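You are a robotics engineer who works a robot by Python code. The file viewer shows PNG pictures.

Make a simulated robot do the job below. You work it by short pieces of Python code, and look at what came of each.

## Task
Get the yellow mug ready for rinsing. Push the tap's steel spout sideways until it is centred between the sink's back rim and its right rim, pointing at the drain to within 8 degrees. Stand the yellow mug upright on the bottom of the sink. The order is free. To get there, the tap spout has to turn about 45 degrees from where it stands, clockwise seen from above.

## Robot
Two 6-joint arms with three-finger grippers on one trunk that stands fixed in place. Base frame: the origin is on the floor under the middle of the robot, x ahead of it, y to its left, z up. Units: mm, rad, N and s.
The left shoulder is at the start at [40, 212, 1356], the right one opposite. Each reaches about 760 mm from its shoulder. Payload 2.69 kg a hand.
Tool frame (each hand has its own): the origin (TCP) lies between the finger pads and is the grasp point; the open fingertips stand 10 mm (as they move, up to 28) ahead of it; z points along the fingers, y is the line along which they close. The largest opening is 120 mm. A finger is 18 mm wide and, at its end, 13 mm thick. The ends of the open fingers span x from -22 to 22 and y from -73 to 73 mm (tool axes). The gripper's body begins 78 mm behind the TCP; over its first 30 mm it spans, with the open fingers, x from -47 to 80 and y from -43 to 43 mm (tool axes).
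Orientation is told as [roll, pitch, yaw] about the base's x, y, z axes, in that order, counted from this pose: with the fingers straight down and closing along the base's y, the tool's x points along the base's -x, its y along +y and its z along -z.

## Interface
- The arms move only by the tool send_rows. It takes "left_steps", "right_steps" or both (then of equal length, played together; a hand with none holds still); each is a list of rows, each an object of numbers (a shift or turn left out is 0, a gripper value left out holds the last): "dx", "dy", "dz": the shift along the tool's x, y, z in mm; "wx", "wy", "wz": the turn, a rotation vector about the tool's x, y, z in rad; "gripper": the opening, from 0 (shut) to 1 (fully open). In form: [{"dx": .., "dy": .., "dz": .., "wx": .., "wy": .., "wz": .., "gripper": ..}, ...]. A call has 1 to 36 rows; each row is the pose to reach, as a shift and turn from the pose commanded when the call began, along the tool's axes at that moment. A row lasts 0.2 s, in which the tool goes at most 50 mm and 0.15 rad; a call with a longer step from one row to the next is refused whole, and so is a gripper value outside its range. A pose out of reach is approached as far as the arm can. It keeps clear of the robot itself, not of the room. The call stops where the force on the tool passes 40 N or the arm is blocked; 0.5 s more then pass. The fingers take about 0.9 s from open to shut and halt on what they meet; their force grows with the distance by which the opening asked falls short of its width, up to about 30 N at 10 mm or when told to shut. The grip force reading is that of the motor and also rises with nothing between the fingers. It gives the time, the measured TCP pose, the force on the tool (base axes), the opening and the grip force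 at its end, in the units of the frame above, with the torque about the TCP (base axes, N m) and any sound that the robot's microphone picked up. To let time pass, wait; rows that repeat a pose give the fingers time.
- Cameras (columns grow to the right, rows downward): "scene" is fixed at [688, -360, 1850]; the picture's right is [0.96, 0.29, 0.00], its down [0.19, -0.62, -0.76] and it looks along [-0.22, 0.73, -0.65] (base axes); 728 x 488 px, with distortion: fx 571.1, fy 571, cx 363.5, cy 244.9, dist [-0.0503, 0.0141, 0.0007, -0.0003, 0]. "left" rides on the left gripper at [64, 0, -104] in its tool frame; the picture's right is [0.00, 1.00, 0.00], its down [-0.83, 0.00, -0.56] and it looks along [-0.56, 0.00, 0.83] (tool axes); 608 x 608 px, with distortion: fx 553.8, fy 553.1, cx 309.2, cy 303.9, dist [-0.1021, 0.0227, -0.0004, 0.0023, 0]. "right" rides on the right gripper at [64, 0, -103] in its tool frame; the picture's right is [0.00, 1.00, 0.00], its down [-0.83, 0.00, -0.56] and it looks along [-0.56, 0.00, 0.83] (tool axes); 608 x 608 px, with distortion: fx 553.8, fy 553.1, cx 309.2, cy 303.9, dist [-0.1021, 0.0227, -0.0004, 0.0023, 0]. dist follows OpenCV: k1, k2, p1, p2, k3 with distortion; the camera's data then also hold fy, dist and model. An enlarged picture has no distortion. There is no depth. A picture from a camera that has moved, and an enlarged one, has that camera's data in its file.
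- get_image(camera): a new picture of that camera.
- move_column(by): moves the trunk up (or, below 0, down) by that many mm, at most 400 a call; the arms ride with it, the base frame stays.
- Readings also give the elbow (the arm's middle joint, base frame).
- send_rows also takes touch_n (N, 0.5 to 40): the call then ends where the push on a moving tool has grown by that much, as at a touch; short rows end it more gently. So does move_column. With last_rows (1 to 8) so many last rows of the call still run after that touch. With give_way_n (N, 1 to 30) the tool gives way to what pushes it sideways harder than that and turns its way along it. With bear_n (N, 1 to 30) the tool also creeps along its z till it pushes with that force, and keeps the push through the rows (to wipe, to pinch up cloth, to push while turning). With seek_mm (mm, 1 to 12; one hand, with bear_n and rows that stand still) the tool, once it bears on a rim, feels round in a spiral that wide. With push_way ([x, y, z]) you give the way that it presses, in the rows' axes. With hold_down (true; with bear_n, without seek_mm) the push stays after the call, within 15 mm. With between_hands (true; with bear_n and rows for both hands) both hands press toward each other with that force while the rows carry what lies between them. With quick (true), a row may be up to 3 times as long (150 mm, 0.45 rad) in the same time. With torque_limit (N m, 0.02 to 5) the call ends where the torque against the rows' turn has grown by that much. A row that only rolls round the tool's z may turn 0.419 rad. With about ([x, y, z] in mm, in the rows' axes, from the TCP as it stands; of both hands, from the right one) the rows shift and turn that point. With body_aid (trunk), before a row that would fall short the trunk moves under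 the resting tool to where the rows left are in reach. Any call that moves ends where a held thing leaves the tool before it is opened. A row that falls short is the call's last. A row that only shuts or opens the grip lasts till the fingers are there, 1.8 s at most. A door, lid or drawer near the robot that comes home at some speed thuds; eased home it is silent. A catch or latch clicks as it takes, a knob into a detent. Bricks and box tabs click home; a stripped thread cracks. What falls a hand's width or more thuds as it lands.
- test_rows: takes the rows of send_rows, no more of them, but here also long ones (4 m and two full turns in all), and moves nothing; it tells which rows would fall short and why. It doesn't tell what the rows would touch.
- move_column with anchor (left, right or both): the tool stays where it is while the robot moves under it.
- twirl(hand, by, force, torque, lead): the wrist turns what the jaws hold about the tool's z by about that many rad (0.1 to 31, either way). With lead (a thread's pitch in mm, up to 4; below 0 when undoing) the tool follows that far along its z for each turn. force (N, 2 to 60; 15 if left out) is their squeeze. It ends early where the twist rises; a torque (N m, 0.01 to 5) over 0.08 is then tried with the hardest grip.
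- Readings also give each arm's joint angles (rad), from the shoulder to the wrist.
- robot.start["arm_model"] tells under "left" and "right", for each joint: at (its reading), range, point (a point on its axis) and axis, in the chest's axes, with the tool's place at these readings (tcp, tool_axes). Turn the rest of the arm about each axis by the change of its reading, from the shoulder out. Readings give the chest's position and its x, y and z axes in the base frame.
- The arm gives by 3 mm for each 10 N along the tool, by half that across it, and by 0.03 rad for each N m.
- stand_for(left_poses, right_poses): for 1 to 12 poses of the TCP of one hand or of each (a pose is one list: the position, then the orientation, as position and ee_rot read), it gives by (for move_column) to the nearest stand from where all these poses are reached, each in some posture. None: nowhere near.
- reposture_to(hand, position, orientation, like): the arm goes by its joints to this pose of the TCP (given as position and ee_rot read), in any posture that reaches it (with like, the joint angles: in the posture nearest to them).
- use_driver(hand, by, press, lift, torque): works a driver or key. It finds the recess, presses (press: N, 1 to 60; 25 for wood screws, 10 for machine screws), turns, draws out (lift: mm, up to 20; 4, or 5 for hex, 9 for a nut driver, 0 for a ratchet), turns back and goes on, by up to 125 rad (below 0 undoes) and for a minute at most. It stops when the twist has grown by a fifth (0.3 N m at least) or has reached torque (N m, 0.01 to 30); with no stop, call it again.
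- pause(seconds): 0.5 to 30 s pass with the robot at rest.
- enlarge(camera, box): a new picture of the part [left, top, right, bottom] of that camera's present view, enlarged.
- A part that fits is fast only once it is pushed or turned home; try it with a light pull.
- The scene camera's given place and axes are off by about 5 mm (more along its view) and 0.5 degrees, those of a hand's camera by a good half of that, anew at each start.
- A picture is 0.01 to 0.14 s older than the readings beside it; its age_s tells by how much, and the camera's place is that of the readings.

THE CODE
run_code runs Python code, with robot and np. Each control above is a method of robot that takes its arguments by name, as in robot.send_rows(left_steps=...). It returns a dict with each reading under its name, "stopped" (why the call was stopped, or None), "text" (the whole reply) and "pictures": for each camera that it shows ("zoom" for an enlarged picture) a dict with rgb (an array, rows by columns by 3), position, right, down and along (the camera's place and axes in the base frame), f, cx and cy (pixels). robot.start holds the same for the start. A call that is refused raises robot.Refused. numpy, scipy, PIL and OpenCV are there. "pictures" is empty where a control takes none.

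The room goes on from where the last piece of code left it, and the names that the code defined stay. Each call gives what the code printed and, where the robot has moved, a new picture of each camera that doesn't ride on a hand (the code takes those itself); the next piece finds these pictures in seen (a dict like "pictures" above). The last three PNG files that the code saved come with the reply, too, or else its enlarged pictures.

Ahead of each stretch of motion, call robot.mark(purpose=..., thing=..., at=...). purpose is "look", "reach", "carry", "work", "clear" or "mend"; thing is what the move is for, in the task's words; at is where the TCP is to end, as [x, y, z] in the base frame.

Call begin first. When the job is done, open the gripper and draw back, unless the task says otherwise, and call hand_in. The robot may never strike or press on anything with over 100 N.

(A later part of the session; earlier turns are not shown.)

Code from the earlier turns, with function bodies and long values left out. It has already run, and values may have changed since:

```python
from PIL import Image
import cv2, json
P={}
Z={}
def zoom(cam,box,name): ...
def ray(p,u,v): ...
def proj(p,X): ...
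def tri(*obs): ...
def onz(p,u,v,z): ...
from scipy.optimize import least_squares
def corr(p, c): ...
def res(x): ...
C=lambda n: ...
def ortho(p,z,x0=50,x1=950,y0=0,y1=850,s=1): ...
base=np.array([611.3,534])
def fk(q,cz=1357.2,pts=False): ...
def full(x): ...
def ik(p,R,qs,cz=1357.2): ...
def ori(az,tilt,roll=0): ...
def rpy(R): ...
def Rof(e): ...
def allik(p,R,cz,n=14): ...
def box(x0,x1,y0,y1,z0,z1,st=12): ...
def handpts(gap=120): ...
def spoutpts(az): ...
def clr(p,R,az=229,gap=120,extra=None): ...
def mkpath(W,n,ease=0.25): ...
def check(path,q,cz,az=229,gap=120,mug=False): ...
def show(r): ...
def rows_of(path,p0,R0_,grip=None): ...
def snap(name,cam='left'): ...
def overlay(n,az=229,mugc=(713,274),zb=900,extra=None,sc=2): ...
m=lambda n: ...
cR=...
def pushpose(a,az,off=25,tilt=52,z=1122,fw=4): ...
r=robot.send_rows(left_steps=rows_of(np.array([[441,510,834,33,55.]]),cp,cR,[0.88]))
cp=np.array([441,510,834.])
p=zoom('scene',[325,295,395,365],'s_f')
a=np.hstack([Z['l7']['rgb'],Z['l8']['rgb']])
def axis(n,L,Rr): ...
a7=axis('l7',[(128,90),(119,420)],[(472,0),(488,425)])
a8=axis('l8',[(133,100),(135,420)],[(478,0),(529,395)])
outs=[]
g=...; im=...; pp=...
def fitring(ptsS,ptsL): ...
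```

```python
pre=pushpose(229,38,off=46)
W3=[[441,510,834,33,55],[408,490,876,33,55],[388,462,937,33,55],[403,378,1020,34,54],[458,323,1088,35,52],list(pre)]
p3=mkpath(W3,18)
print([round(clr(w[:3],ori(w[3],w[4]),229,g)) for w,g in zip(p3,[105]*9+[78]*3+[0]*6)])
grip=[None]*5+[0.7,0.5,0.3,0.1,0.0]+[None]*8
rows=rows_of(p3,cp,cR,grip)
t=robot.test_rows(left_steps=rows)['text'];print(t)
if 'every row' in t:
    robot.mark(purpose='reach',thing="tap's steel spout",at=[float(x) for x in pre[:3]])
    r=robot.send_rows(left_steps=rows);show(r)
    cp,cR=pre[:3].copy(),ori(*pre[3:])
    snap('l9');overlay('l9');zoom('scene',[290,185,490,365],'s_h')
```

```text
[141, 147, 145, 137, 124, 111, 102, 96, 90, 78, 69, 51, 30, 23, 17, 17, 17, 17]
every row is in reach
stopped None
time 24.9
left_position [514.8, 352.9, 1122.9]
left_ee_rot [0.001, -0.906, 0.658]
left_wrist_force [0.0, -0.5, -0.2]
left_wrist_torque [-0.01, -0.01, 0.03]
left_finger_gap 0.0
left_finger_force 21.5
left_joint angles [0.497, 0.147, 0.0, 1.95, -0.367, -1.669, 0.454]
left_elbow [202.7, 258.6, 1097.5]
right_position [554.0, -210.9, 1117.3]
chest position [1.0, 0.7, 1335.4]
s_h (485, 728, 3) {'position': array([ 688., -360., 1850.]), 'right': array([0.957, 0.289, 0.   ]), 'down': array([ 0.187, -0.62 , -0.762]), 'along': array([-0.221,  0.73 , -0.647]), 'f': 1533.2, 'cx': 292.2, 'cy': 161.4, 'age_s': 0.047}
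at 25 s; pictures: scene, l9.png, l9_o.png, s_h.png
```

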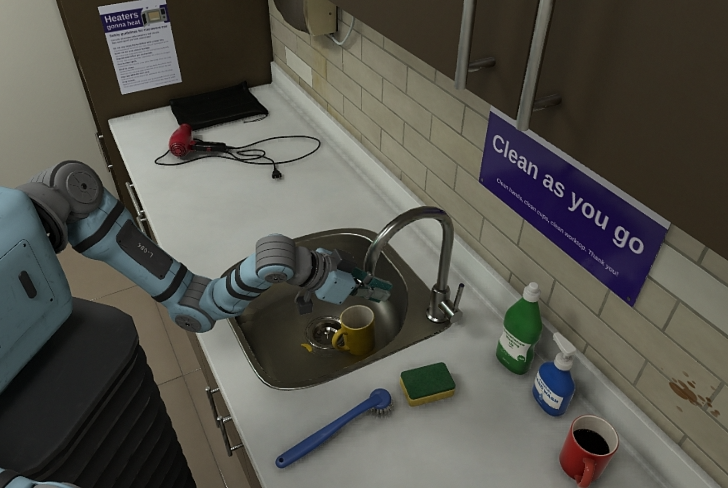

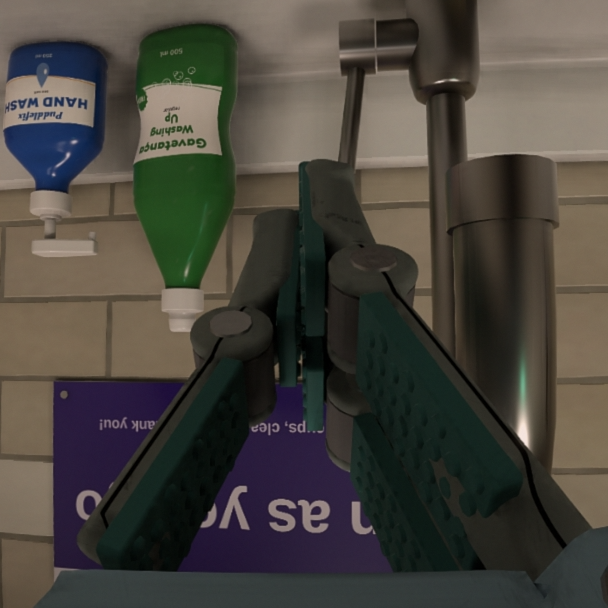

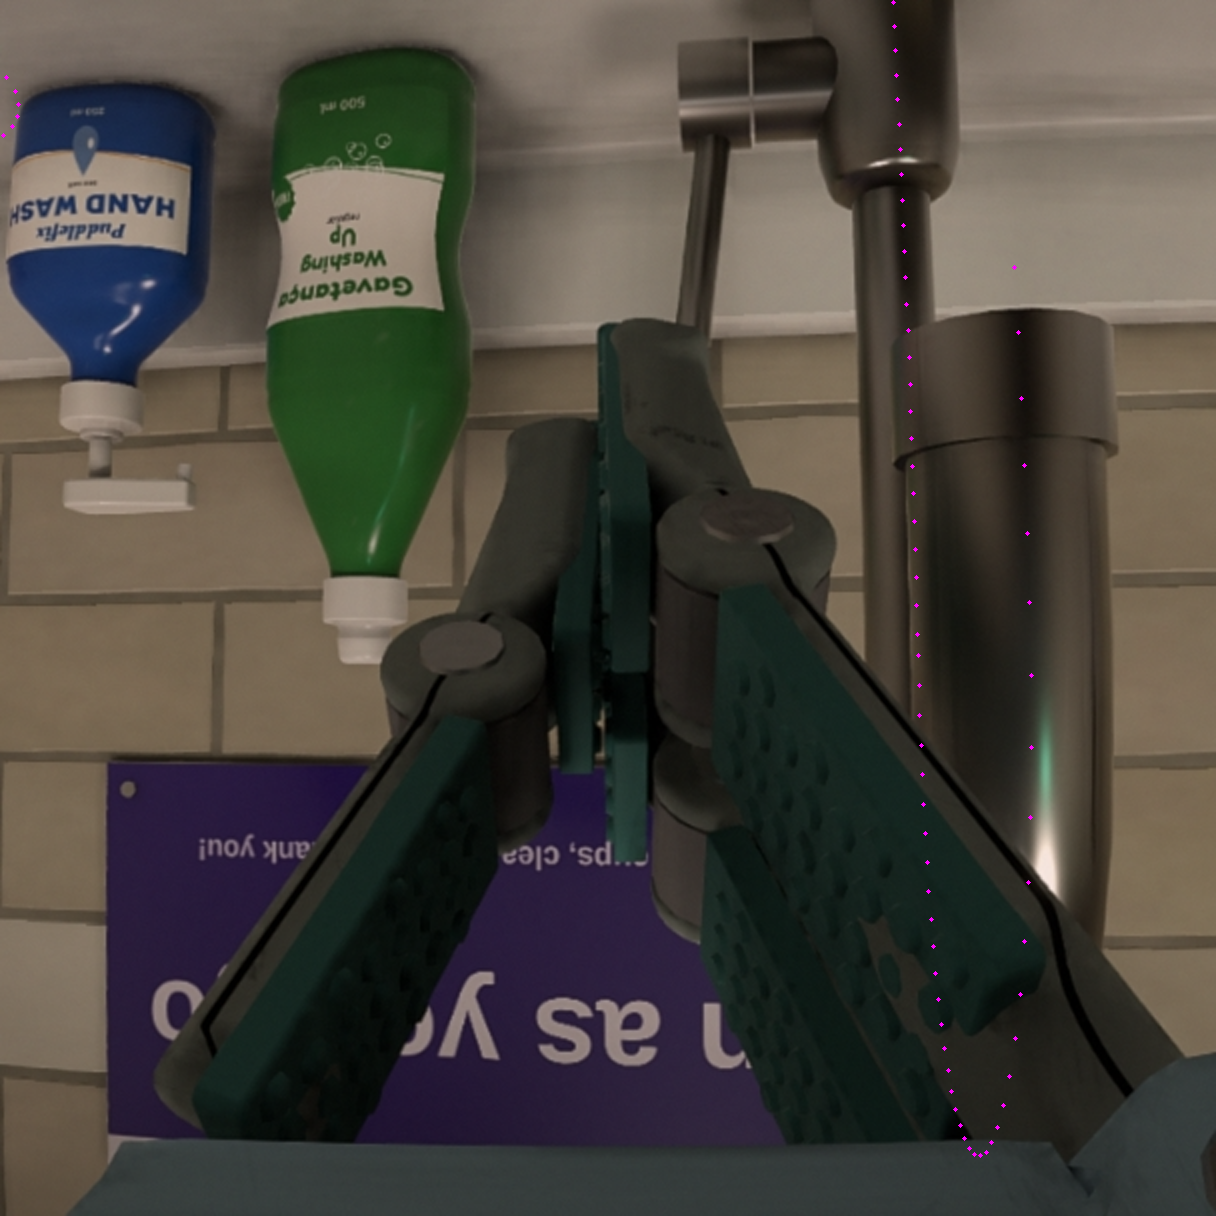

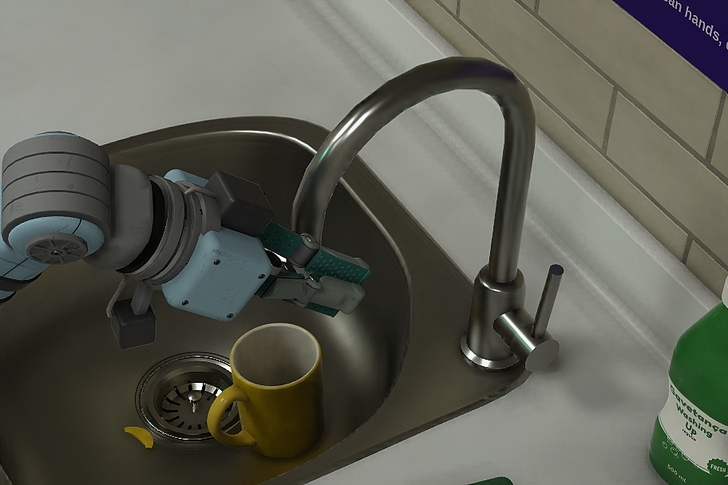

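```python
n=18;t=(np.arange(n)+.5)/n;v=np.minimum(1,np.minimum(t/0.2+0.4,(1-t)/0.25+0.1));u=np.cumsum(v)/v.sum()
path=np.array([pushpose(229,38,off=o) for o in(41,36,31)]+[pushpose(229+(182-229)*x,38+2*x,off=31) for x in u])
rows=rows_of(path,cp,cR)
t=robot.test_rows(left_steps=rows)['text'];print(t,path[-1])
if 'every row' in t:
    robot.mark(purpose='work',thing="tap's steel spout",at=[float(x) for x in path[-1,:3]])
    r=robot.send_rows(left_steps=rows);show(r)
    if r['stopped'] is None: cp,cR=path[-1,:3].copy(),ori(*path[-1,3:])
    snap('l10');overlay('l10',az=182);zoom('scene',[290,165,490,365],'s_i');overlay('s_i',az=182,mugc=(436,508),zb=768)
```

```text
every row is in reach [ 440.277  501.12  1122.      40.      52.   ]
stopped None
time 29.4
left_position [442.7, 499.9, 1123.1]
left_ee_rot [0.002, -0.915, 0.699]
left_wrist_force [2.1, -1.5, -0.5]
left_wrist_torque [0.03, 0.01, -0.04]
left_finger_gap 0.0
left_finger_force 21.5
left_joint angles [0.147, 0.986, 0.0, 2.035, 0.304, -1.478, 0.988]
left_elbow [90.6, 459.4, 1182.6]
right_position [554.1, -212.2, 1116.9]
chest position [1.1, 0.2, 1335.4]
s_i (485, 728, 3) {'position': array([ 688., -360., 1850.]), 'right': array([0.957, 0.289, 0.   ]), 'down': array([ 0.187, -0.62 , -0.762]), 'along': array([-0.221,  0.73 , -0.647]), 'f': 1379.5, 'cx': 299.4, 'cy': 193.8, 'age_s': 0.041}
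at 29 s; pictures: scene, l10_o.png, s_i.png, s_i_o.png
```

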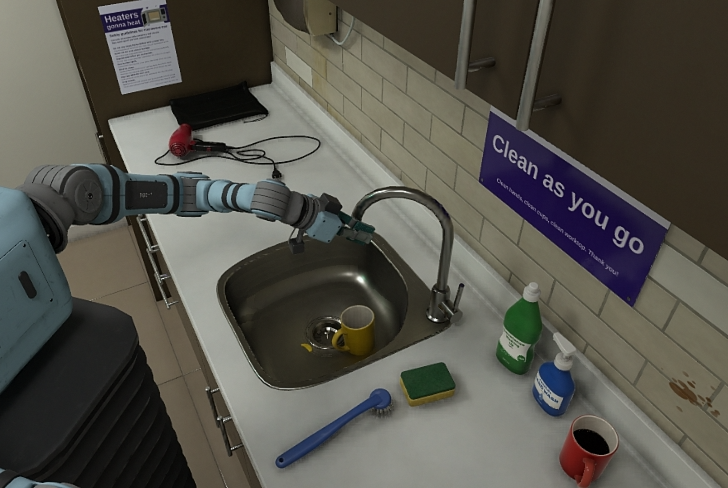

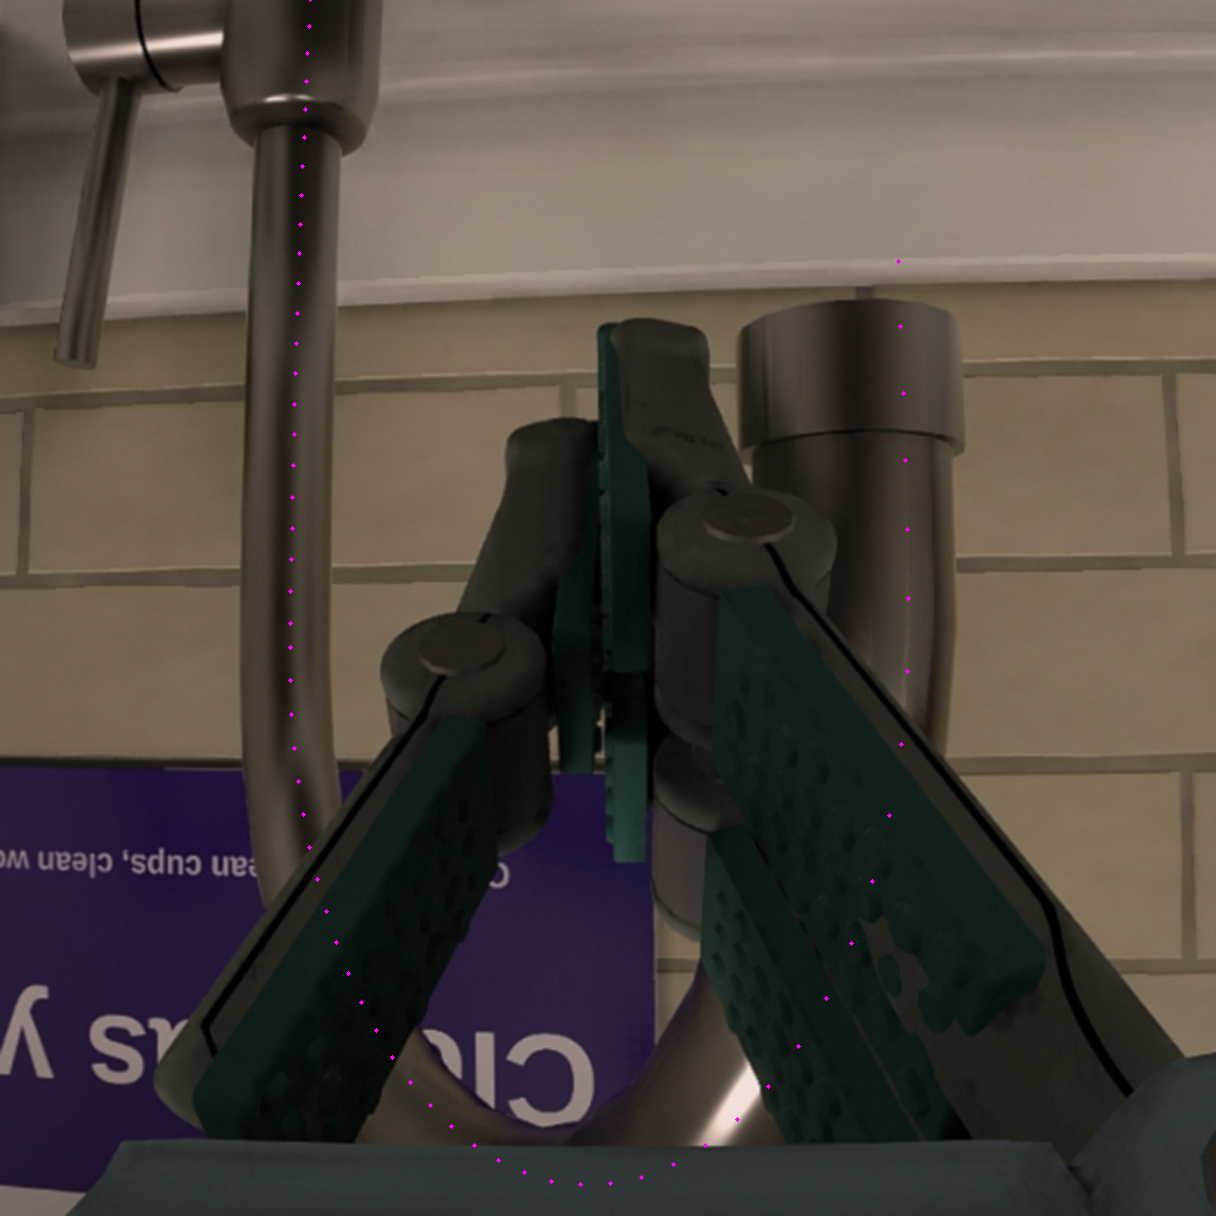

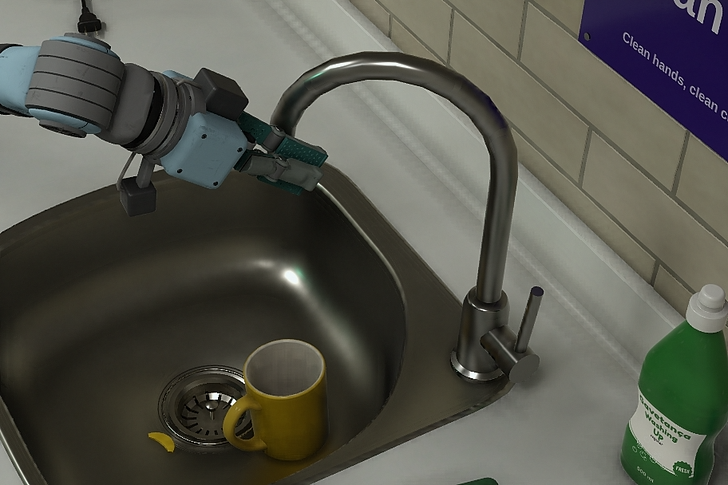

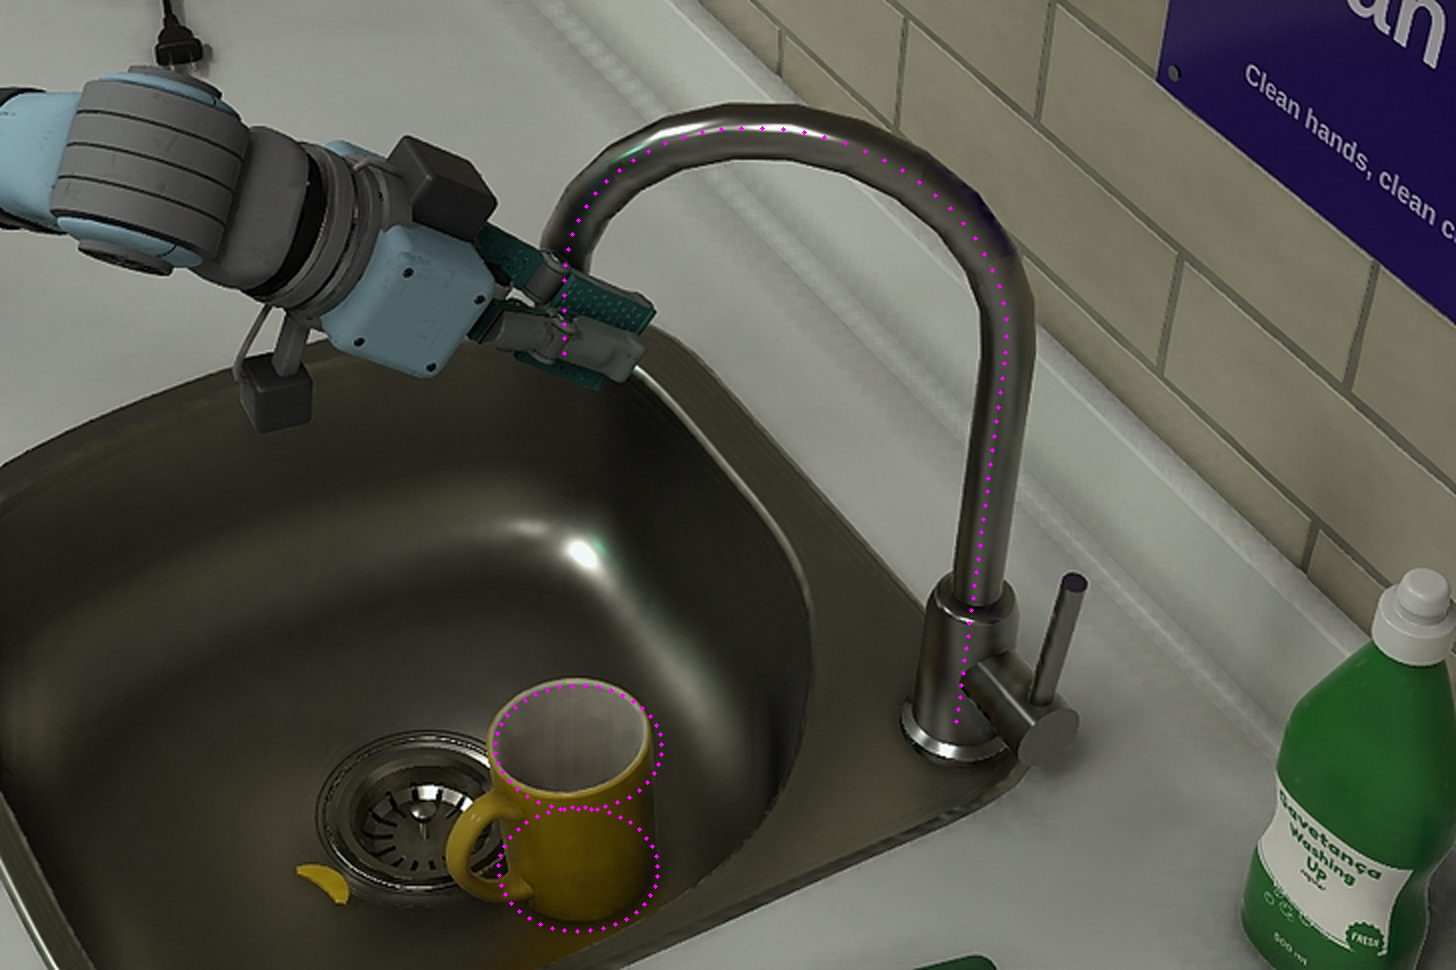

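```python
W4=[list(path[-1]),[437,470,1121,38,52],[415,370,1110,25,50]]
p4=mkpath(W4,8)
check(p4,np.array(r['left_joint angles']),1335,az=184,gap=0);print([round(clr(w[:3],ori(w[3],w[4]),184,120)) for w in p4])
rows=rows_of(p4,cp,cR,[None,None,None,0.2,0.45,0.7,0.9,1.0])
t=robot.test_rows(left_steps=rows)['text'];print(t)
if 'every row' in t:
    robot.mark(purpose='clear',thing="tap's steel spout",at=W4[-1][:3])
    r=robot.send_rows(left_steps=rows);show(r)
    snap('l11');zoom('scene',[290,165,490,365],'s_j')
```

```text
[ 439.  492. 1122.   39.   52.] [ 0.14  0.98  0.    2.06  0.3  -1.5   0.99] 0.0 clr 2 elb [  91.  455. 1177.] wr [ 305.  382. 1257.]
[ 437.  473. 1121.   38.   52.] [ 0.15  0.92  0.    2.12  0.27 -1.55  0.96] 0.0 clr 17 elb [  94.  445. 1164.] wr [ 301.  366. 1257.]
[ 434.  452. 1120.   36.   52.] [ 0.15  0.87  0.    2.17  0.24 -1.59  0.92] 0.0 clr 33 elb [  96.  435. 1152.] wr [ 295.  349. 1256.]
[ 431.  432. 1118.   34.   52.] [ 0.15  0.82  0.    2.23  0.22 -1.63  0.89] 0.0 clr 49 elb [  96.  426. 1141.] wr [ 288.  335. 1255.]
[ 426.  413. 1116.   32.   51.] [ 0.14  0.78  0.    2.28  0.21 -1.65  0.85] 0.0 clr 67 elb [  96.  418. 1132.] wr [ 280.  323. 1254.]
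[ 421.  394. 1113.   29.   51.] [ 0.13  0.74  0.    2.33  0.21 -1.68  0.81] 0.0 clr 85 elb [  94.  409. 1123.] wr [ 272.  312. 1253.]
[ 417.  377. 1111.   26.   50.] [ 0.11  0.7   0.    2.37  0.2  -1.69  0.77] 0.0 clr 102 elb [  93.  400. 1115.] wr [ 265.  303. 1252.]
[ 415.  370. 1110.   25.   50.] [ 0.11  0.68  0.    2.39  0.2  -1.7   0.75] 0.0 clr 110 elb [  93.  396. 1112.] wr [ 262.  299. 1252.]
[15, 2, -1, 10, 24, 41, 56, 63]
every row is in reach
stopped None
time 31.5
left_position [416.3, 371.0, 1110.3]
left_ee_rot [-0.005, -0.874, 0.441]
left_wrist_force [-0.3, -0.2, 0.6]
left_wrist_torque [-0.05, 0.02, 0.0]
left_finger_gap 119.9
left_finger_force 0.0
left_joint angles [0.119, 0.668, 0.0, 2.384, 0.195, -1.707, 0.744]
left_elbow [92.7, 393.5, 1109.7]
right_position [553.0, -212.5, 1116.7]
chest position [0.7, 0.8, 1335.4]
s_j (485, 728, 3) {'position': array([ 688., -360., 1850.]), 'right': array([0.957, 0.289, 0.   ]), 'down': array([ 0.187, -0.62 , -0.762]), 'along': array([-0.221,  0.73 , -0.647]), 'f': 1379.5, 'cx': 299.4, 'cy': 193.8, 'age_s': 0.022}
at 31 s; pictures: scene, l11.png, s_j.png
```

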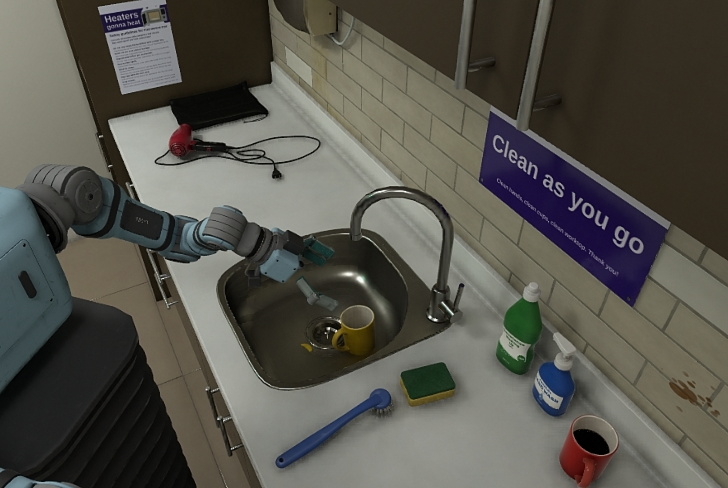

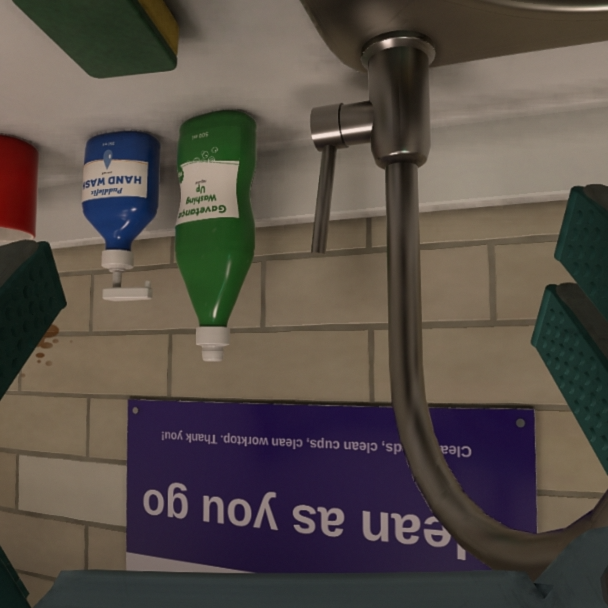

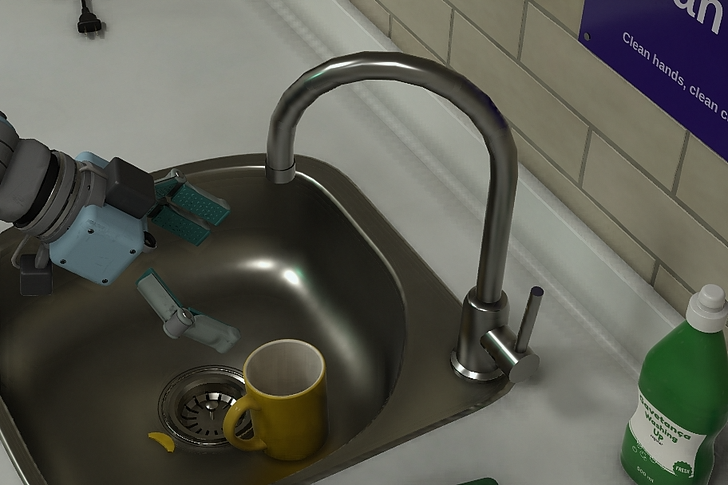

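```python
X=onz(C('s_j'),281,173,1092.3);d=X[:2]-base
print('tip',X,'radius',np.linalg.norm(d),'spout az',np.degrees(np.arctan2(d[1],d[0]))%360,'drain az',np.degrees(np.arctan2(524.7-534,349-611.3))%360)
e=snap('s_end','scene')['rgb'].astype(float);s0=P['scene']['rgb'].astype(float)
Image.fromarray(np.clip(np.abs(e-s0)*3,0,255).astype(np.uint8)).save('diff.png')
```

```text
tip [ 423.28  525.12 1092.3 ] radius 188.2299007949169 spout az 182.70409599314678 drain az 182.03060478753247
at 31 s; pictures: s_end.png, diff.png
```

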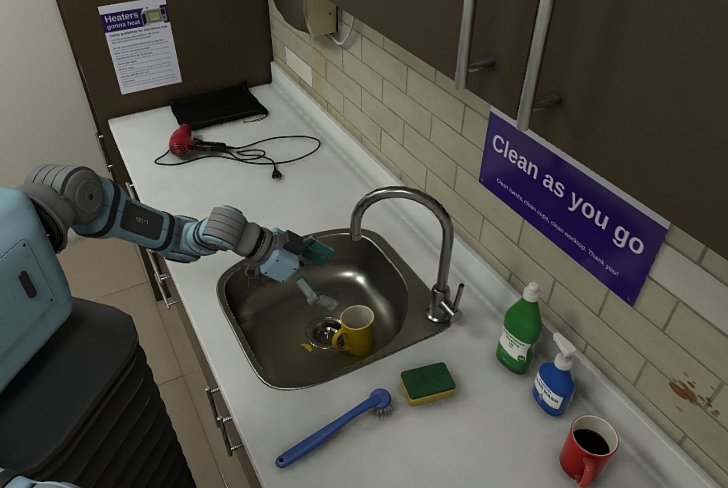

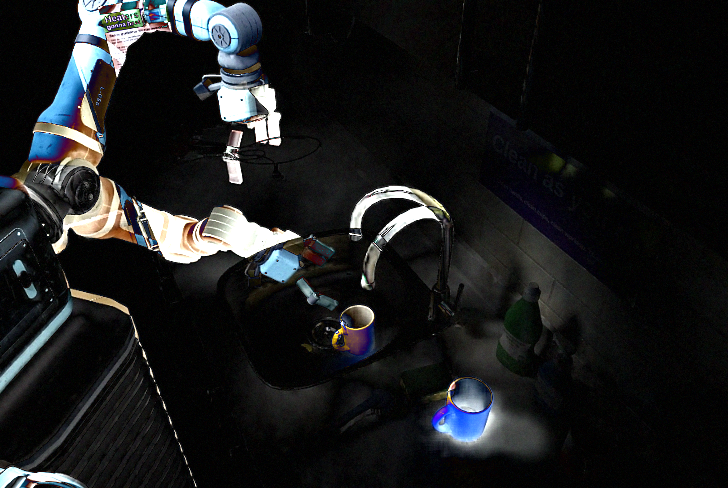

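Request:
hand_in()

```text
Handed in.
```

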